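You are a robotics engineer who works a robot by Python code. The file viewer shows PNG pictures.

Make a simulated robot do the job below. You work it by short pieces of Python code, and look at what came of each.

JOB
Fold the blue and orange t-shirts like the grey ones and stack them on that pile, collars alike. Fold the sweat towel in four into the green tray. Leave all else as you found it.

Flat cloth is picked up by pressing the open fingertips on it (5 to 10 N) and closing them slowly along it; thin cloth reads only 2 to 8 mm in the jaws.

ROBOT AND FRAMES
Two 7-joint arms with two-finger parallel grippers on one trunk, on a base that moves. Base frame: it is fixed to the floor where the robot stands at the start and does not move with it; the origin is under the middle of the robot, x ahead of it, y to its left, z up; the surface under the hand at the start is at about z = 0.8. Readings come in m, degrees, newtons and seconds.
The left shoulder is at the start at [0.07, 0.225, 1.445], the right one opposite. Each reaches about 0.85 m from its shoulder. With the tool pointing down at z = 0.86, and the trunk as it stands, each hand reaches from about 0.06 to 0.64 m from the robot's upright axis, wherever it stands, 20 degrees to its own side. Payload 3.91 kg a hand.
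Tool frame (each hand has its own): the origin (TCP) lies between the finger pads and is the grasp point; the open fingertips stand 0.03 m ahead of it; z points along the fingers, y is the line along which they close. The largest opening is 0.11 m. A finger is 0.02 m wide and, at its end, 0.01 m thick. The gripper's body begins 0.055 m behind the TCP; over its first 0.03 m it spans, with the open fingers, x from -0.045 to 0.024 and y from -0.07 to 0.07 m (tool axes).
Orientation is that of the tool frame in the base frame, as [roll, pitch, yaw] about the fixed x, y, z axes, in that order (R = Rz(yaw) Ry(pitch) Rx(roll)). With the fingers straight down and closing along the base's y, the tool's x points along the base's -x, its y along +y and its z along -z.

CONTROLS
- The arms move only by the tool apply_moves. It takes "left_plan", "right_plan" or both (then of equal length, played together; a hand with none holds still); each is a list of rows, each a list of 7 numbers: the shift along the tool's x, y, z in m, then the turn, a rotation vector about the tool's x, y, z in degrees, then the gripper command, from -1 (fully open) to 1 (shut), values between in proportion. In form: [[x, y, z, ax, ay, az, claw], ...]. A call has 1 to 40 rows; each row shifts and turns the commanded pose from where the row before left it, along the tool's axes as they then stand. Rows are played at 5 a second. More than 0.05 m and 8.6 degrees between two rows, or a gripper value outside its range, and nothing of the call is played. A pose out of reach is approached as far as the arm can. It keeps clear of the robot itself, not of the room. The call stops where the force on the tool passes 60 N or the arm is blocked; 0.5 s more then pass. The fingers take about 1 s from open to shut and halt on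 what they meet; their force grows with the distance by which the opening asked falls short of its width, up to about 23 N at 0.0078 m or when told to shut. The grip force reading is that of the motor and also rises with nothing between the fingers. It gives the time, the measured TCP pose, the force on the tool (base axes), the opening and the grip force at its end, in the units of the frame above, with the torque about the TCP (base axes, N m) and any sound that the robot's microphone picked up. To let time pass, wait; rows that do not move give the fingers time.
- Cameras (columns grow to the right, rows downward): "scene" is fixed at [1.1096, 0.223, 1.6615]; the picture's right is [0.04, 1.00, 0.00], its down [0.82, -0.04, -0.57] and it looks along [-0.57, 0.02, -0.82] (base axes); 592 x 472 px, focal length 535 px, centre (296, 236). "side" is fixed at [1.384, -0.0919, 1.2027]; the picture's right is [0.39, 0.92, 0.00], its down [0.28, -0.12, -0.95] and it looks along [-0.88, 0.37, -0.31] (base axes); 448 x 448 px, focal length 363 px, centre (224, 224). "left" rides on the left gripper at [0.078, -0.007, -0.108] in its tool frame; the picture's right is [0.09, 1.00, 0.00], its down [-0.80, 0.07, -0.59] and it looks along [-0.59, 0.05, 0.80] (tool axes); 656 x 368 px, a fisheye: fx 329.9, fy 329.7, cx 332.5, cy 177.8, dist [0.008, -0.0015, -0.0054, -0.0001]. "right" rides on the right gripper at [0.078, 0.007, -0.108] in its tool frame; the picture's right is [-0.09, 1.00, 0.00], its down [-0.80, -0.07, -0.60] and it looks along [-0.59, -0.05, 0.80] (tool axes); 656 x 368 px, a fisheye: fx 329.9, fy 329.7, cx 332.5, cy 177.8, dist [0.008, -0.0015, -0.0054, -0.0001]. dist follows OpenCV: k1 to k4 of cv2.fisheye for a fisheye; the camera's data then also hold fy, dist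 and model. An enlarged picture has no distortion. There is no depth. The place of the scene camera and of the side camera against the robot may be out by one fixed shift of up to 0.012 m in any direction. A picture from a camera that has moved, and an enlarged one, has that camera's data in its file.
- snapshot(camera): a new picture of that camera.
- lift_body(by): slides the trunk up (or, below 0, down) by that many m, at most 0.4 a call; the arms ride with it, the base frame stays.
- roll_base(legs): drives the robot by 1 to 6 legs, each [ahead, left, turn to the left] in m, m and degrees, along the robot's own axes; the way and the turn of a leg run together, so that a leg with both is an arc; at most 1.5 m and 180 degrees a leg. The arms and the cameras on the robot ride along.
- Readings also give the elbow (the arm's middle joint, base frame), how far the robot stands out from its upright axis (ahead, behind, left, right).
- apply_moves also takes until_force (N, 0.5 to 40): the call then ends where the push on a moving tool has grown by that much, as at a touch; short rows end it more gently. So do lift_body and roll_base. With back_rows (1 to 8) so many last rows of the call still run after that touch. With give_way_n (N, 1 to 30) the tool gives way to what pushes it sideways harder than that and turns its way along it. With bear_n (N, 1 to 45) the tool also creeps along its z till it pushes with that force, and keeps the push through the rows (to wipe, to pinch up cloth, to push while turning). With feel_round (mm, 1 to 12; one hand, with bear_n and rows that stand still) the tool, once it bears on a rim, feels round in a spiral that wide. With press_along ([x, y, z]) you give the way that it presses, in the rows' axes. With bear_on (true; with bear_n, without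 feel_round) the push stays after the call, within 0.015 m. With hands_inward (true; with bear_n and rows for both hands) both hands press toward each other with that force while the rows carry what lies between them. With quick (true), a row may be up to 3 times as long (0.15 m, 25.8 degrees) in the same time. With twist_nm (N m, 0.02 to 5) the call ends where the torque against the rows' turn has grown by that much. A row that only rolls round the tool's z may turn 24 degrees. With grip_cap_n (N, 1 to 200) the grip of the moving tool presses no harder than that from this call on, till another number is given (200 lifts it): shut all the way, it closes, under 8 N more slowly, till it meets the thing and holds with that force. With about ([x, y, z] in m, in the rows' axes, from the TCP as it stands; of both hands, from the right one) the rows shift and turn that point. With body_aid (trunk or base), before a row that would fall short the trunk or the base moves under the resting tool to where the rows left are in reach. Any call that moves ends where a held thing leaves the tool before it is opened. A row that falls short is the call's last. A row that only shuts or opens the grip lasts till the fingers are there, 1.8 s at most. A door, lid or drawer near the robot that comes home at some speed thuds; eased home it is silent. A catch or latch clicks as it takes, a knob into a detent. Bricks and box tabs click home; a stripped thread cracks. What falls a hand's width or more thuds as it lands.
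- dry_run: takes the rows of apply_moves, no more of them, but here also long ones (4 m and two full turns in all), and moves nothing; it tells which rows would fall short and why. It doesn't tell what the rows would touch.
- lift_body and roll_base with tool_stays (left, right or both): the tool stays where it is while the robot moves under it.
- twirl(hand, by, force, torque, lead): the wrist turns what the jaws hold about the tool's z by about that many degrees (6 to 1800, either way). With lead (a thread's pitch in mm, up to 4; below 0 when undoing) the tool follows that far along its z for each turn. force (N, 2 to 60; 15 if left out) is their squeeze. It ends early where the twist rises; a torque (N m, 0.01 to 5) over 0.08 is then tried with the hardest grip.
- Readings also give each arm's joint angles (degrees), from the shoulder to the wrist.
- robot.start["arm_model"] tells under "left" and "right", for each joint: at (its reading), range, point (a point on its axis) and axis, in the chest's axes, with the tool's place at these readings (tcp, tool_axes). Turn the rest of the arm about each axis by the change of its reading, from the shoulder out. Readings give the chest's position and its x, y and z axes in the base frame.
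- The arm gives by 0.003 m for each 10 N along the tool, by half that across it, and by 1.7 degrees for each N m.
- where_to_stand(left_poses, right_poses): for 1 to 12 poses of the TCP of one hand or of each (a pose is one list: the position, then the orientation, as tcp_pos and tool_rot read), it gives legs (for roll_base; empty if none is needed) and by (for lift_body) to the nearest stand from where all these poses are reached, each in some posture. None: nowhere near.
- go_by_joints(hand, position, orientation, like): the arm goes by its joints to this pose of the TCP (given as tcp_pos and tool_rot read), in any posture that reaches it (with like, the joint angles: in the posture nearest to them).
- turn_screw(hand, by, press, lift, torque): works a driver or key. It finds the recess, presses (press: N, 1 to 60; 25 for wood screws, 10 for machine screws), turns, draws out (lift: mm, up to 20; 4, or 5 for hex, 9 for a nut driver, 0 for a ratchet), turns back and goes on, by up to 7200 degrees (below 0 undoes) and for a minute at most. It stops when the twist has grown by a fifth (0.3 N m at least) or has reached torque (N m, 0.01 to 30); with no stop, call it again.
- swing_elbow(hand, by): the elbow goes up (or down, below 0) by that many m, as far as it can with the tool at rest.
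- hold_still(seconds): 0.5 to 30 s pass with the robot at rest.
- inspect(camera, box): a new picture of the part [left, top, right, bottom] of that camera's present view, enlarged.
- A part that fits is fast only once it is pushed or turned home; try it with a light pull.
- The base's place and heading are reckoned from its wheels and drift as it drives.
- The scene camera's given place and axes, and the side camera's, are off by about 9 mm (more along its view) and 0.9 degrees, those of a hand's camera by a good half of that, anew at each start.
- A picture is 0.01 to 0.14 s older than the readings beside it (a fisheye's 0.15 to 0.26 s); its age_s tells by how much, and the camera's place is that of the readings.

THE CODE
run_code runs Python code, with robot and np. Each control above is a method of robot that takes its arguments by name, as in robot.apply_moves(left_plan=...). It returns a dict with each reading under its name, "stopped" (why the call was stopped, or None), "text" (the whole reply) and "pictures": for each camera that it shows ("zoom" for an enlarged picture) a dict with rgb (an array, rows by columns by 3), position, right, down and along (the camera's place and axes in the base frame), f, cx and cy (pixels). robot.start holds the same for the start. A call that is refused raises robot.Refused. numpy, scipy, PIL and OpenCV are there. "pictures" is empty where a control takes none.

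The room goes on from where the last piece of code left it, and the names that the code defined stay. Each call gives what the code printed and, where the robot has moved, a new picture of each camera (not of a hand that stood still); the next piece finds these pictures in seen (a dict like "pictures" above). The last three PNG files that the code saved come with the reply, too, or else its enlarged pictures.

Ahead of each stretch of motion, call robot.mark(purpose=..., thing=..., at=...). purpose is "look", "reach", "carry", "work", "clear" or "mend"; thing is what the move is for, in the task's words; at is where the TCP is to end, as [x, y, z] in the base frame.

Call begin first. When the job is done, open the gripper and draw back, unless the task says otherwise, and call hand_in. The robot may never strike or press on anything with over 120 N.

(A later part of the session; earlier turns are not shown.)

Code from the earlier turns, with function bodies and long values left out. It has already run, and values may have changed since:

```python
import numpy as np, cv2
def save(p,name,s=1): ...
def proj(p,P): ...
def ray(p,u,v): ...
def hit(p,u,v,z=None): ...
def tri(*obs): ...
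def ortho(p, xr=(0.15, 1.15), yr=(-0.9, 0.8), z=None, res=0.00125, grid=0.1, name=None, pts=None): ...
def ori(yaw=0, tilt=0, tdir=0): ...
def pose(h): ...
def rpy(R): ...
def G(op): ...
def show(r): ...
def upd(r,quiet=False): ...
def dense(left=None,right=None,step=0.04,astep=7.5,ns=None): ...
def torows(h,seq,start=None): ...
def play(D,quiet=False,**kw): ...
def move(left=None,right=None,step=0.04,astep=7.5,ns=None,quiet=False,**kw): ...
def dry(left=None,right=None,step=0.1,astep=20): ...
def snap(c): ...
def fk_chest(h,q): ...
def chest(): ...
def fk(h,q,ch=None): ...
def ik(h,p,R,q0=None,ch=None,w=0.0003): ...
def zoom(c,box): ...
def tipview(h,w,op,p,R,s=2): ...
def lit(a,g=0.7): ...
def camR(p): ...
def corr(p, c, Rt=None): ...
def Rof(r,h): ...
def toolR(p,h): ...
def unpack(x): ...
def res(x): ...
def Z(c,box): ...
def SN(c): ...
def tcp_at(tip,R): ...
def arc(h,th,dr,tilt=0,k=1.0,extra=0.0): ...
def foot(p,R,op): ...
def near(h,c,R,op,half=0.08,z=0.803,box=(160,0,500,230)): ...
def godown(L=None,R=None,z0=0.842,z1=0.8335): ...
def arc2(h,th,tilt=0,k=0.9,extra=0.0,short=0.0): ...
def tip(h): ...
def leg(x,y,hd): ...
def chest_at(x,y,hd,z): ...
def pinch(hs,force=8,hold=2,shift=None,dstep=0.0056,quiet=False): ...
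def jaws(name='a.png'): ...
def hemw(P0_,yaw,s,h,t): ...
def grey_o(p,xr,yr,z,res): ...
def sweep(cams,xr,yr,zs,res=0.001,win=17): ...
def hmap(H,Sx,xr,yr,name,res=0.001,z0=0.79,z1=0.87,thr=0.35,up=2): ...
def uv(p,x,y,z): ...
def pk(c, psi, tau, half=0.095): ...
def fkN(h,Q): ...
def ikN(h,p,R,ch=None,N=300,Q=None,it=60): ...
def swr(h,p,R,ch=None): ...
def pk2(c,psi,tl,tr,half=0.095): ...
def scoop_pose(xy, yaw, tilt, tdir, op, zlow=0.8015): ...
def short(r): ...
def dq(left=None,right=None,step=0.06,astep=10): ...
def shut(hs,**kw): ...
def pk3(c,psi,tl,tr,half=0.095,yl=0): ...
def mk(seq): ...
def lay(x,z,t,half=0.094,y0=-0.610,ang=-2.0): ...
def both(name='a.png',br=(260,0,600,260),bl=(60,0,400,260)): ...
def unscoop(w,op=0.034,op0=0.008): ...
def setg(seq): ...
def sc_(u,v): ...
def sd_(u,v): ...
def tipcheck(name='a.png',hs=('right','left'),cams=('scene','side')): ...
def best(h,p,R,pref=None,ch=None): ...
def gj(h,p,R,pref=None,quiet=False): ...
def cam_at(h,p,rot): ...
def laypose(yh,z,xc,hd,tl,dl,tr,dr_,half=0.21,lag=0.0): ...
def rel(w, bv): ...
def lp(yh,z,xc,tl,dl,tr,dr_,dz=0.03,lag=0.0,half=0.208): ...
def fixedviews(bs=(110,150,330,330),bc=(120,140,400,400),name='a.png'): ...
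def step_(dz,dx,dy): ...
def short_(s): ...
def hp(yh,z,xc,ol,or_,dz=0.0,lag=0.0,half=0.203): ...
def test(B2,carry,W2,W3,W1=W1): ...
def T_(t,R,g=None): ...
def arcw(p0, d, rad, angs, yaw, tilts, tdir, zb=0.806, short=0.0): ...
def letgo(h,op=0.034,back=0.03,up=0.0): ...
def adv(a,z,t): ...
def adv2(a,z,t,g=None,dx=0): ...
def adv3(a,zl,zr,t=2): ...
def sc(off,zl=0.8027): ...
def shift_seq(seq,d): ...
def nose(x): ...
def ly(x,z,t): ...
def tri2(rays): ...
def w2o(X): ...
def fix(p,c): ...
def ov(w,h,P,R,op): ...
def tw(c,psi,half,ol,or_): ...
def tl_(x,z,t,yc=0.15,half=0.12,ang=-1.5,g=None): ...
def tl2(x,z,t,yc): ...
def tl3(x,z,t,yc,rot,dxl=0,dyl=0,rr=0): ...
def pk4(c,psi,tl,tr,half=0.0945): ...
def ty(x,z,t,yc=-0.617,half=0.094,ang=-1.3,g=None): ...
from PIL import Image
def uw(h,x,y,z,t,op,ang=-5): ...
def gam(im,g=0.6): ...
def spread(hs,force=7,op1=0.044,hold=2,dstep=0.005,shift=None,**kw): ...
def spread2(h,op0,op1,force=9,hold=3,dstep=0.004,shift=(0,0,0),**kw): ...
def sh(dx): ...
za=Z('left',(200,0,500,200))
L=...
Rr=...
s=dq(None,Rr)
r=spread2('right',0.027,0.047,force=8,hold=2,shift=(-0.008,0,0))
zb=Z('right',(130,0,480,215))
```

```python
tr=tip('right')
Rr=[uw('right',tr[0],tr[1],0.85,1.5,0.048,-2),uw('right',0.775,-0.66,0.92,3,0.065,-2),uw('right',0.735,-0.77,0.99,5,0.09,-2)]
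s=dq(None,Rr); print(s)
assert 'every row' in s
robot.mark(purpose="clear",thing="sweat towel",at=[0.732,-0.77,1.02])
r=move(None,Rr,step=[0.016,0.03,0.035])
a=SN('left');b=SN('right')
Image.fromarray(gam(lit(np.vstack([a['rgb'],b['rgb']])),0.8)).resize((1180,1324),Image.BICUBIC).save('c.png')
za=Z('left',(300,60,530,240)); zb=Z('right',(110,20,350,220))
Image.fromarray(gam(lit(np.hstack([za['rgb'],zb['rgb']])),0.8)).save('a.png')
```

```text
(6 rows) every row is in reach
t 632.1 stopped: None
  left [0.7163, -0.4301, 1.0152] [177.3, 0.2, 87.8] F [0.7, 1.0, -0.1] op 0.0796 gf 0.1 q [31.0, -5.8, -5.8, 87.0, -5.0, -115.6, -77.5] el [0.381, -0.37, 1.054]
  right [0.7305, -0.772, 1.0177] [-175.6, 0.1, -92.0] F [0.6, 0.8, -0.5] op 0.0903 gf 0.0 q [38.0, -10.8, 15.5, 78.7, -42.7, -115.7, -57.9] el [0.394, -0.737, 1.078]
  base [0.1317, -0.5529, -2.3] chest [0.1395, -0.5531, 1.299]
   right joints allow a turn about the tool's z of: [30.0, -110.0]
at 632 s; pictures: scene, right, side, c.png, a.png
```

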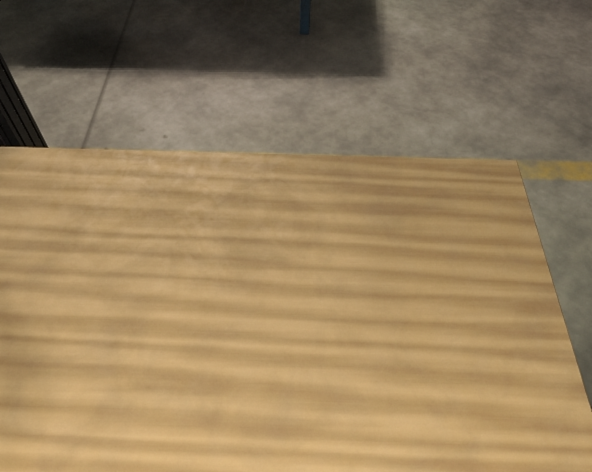

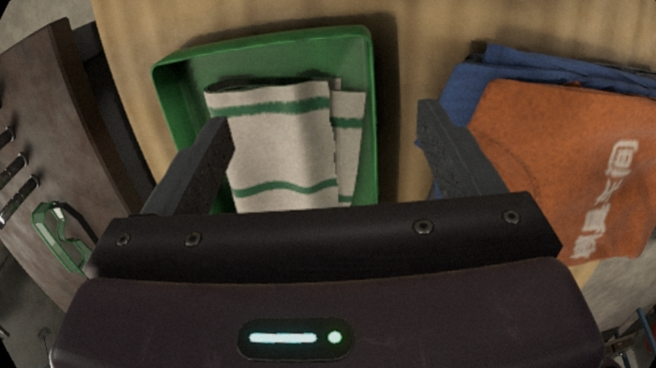

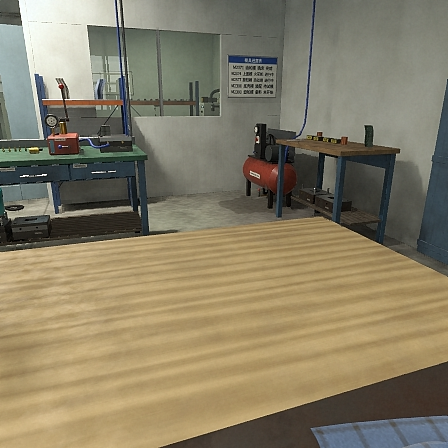

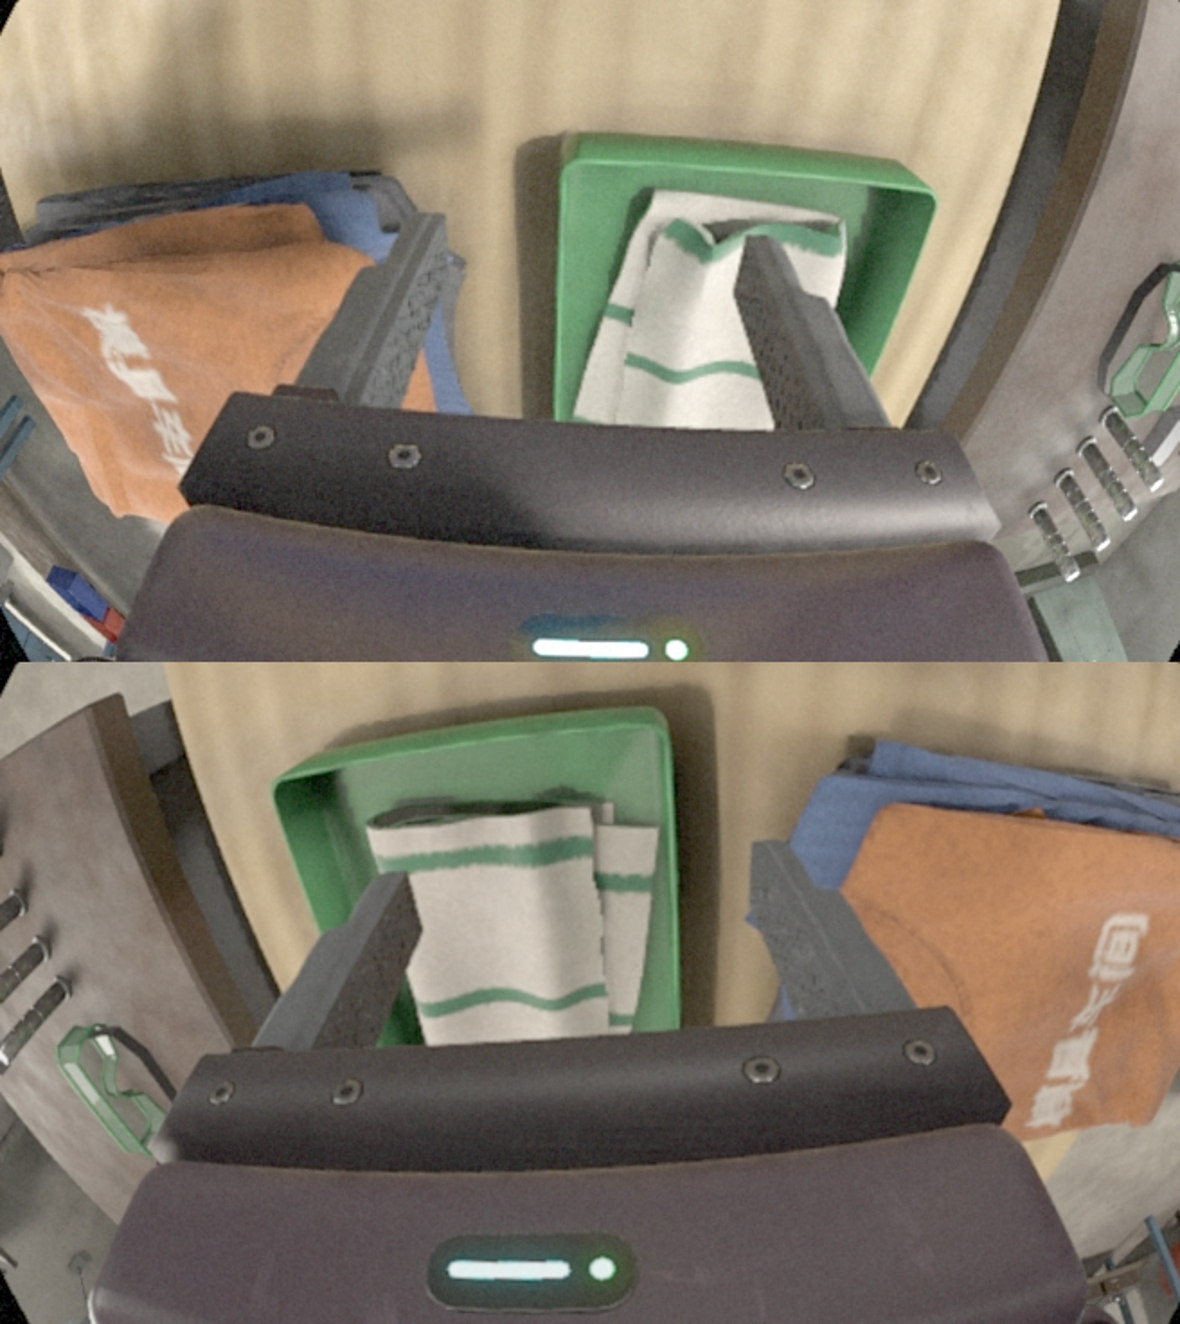

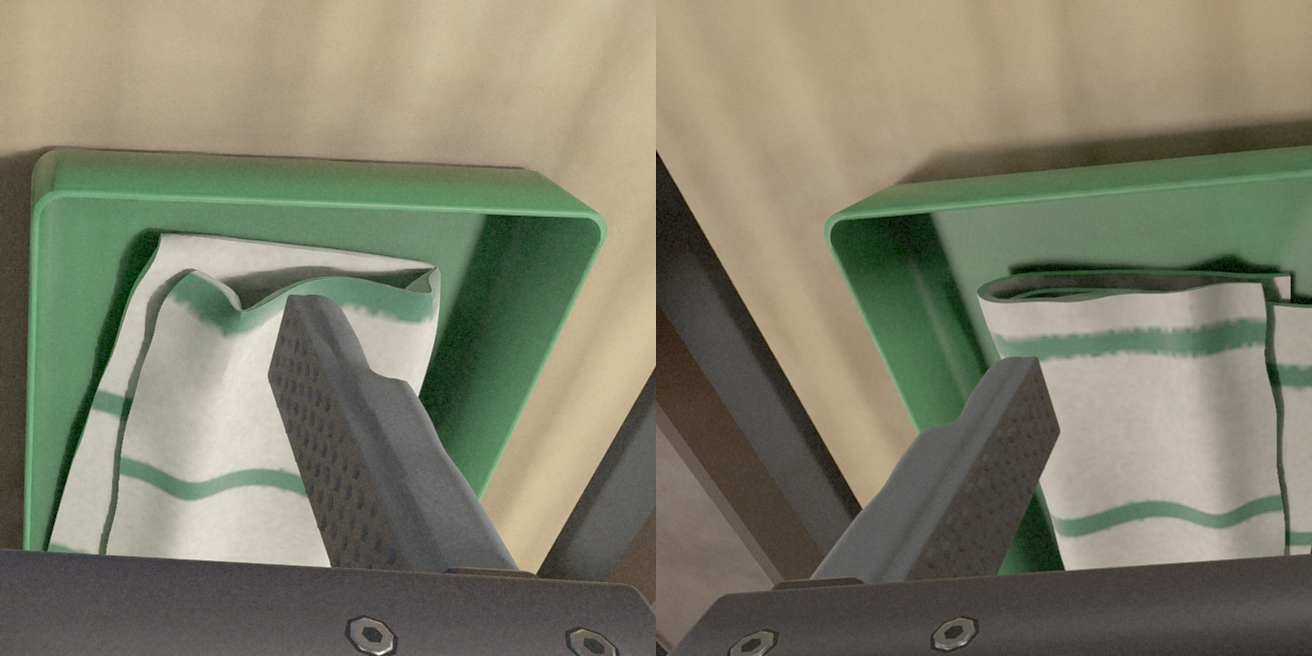

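```python
robot.mark(purpose="clear",thing="sweat towel and t-shirt pile",at=[0.731,-0.772,1.138])
r=upd(robot.lift_body(by=0.12),False)
a=SN('left');b=SN('right')
Image.fromarray(gam(lit(np.vstack([a['rgb'],b['rgb']])),0.8)).resize((1180,1324),Image.BICUBIC).save('c.png')
oa=ortho(a,(0.2,0.98),(-0.88,-0.36),0.85,0.001,0.1); ob=ortho(b,(0.2,0.98),(-0.88,-0.36),0.85,0.001,0.1)
Image.fromarray(gam(lit(np.hstack([oa,ob])),0.8)).save('b.png')
```

```text
t 634.2 stopped: None
  left [0.7166, -0.4305, 1.1345] [177.3, 0.1, 87.8] F [-1.2, 0.8, 0.9] op 0.0796 gf 0.0 q [31.0, -5.8, -6.0, 87.1, -4.8, -115.6, -77.6] el [0.381, -0.369, 1.173]
  right [0.7307, -0.7724, 1.1363] [-175.6, 0.1, -92.0] F [-0.8, 0.6, 0.5] op 0.0903 gf 0.0 q [37.8, -10.7, 15.2, 78.9, -42.2, -115.6, -58.3] el [0.393, -0.738, 1.197]
  base [0.1317, -0.5529, -2.3] chest [0.1401, -0.5534, 1.4185]
at 634 s; pictures: scene, right, left, side, c.png, b.png
```

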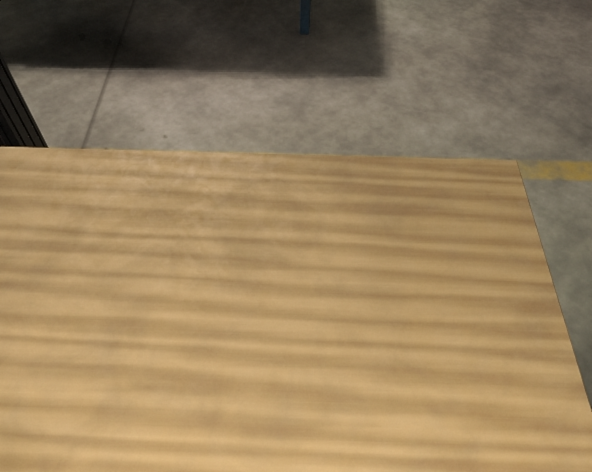

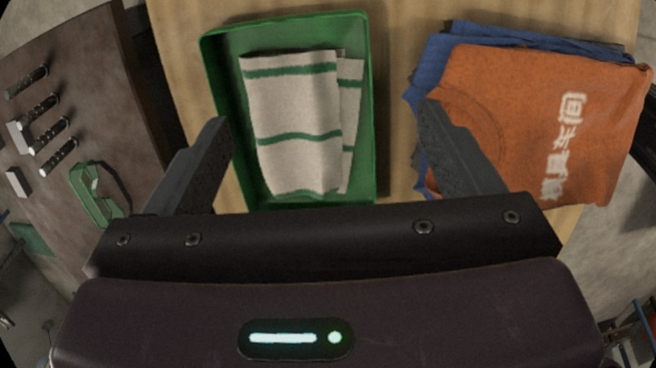

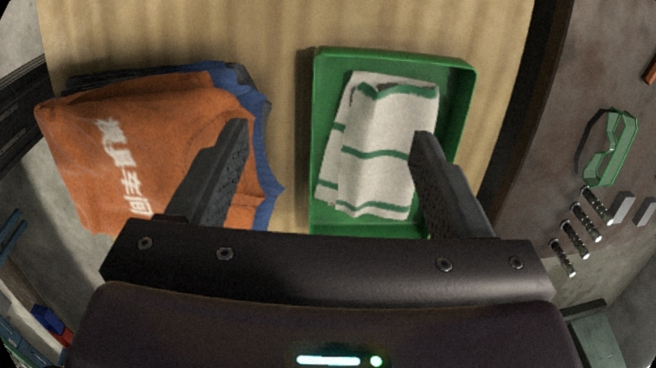

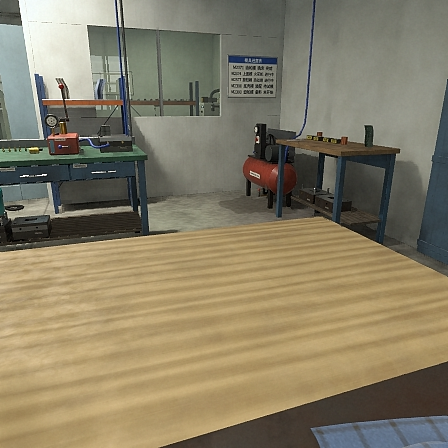

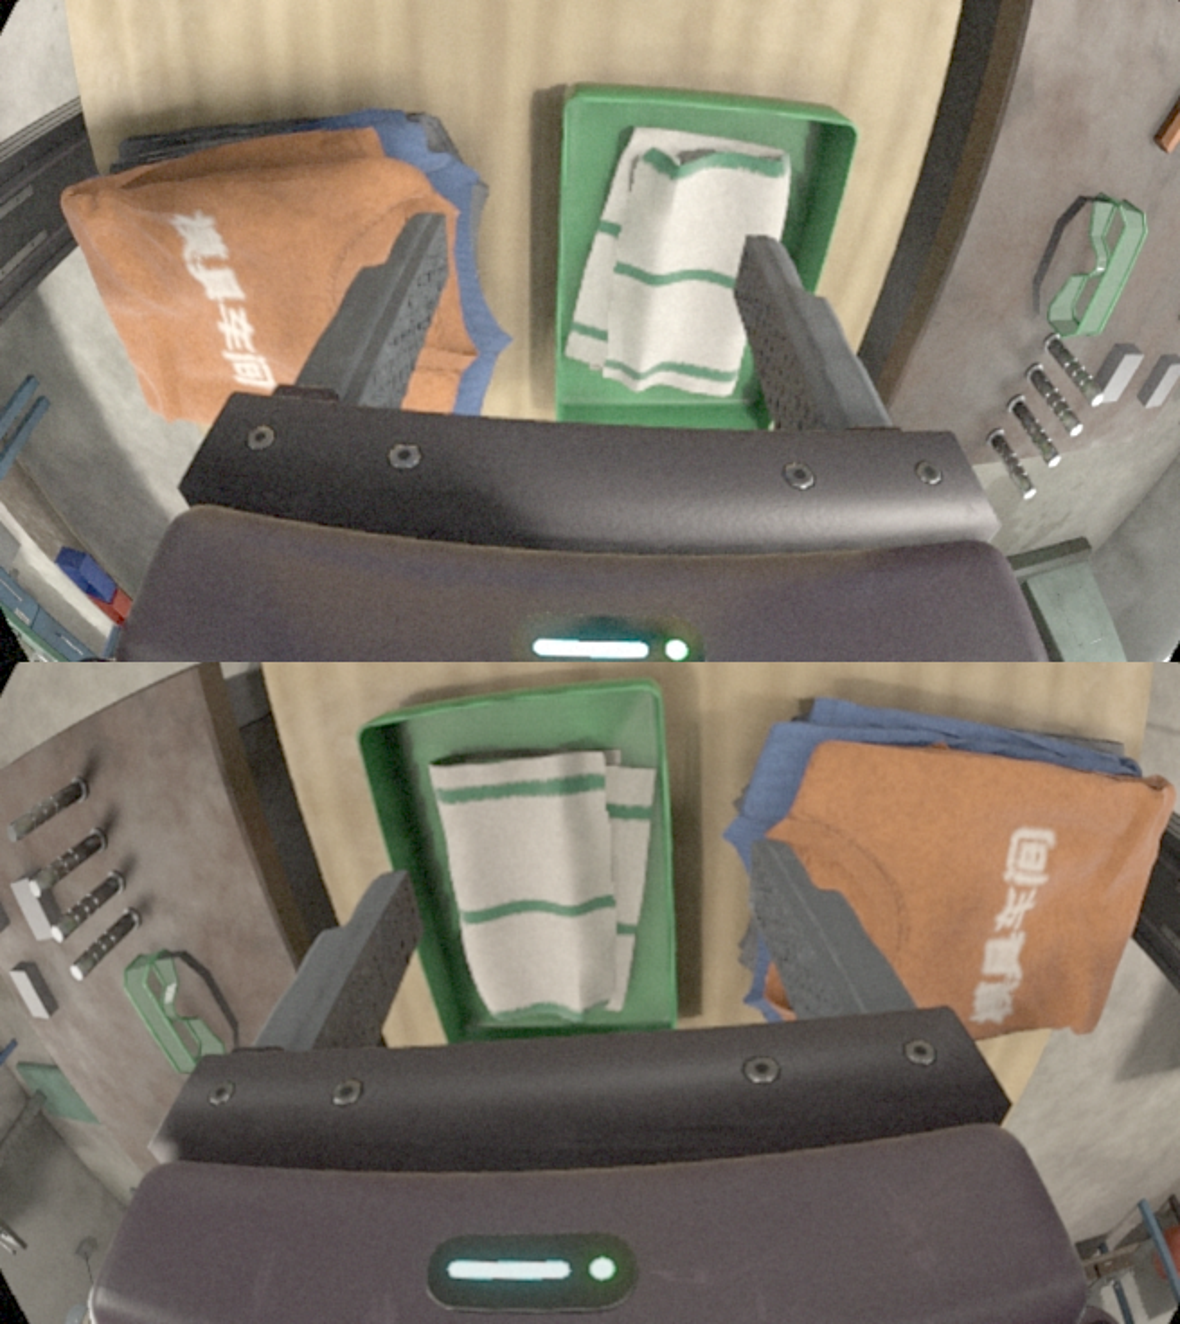

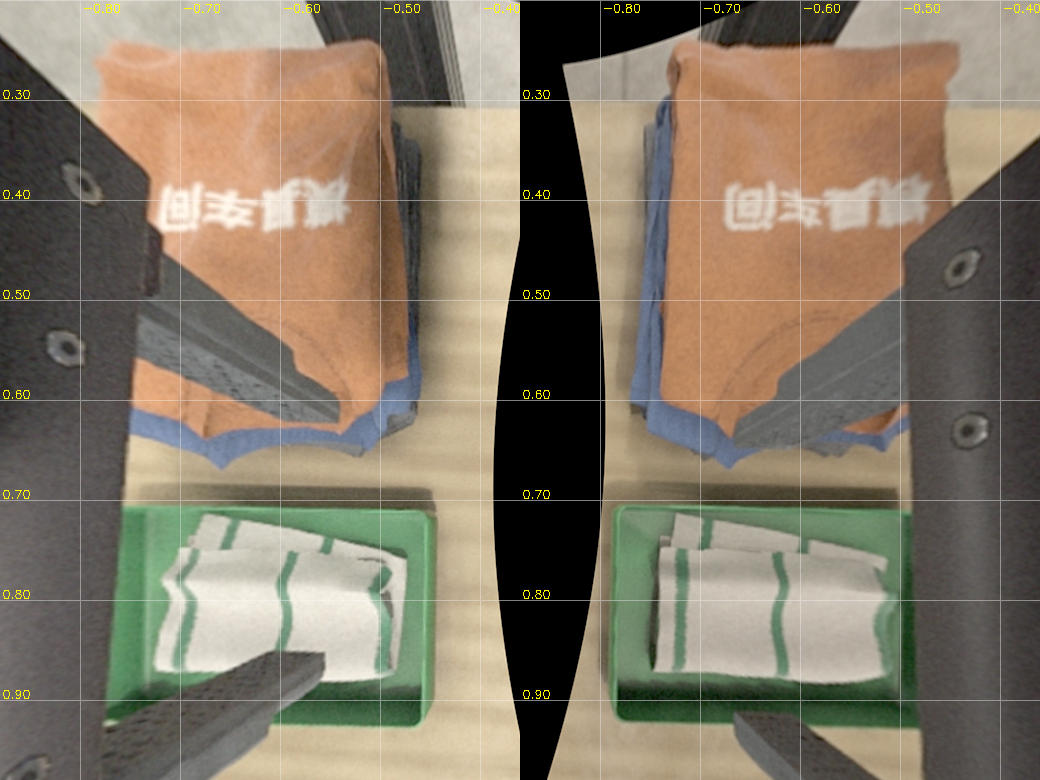

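Request:
hand_in()

```text
Handed in.
```

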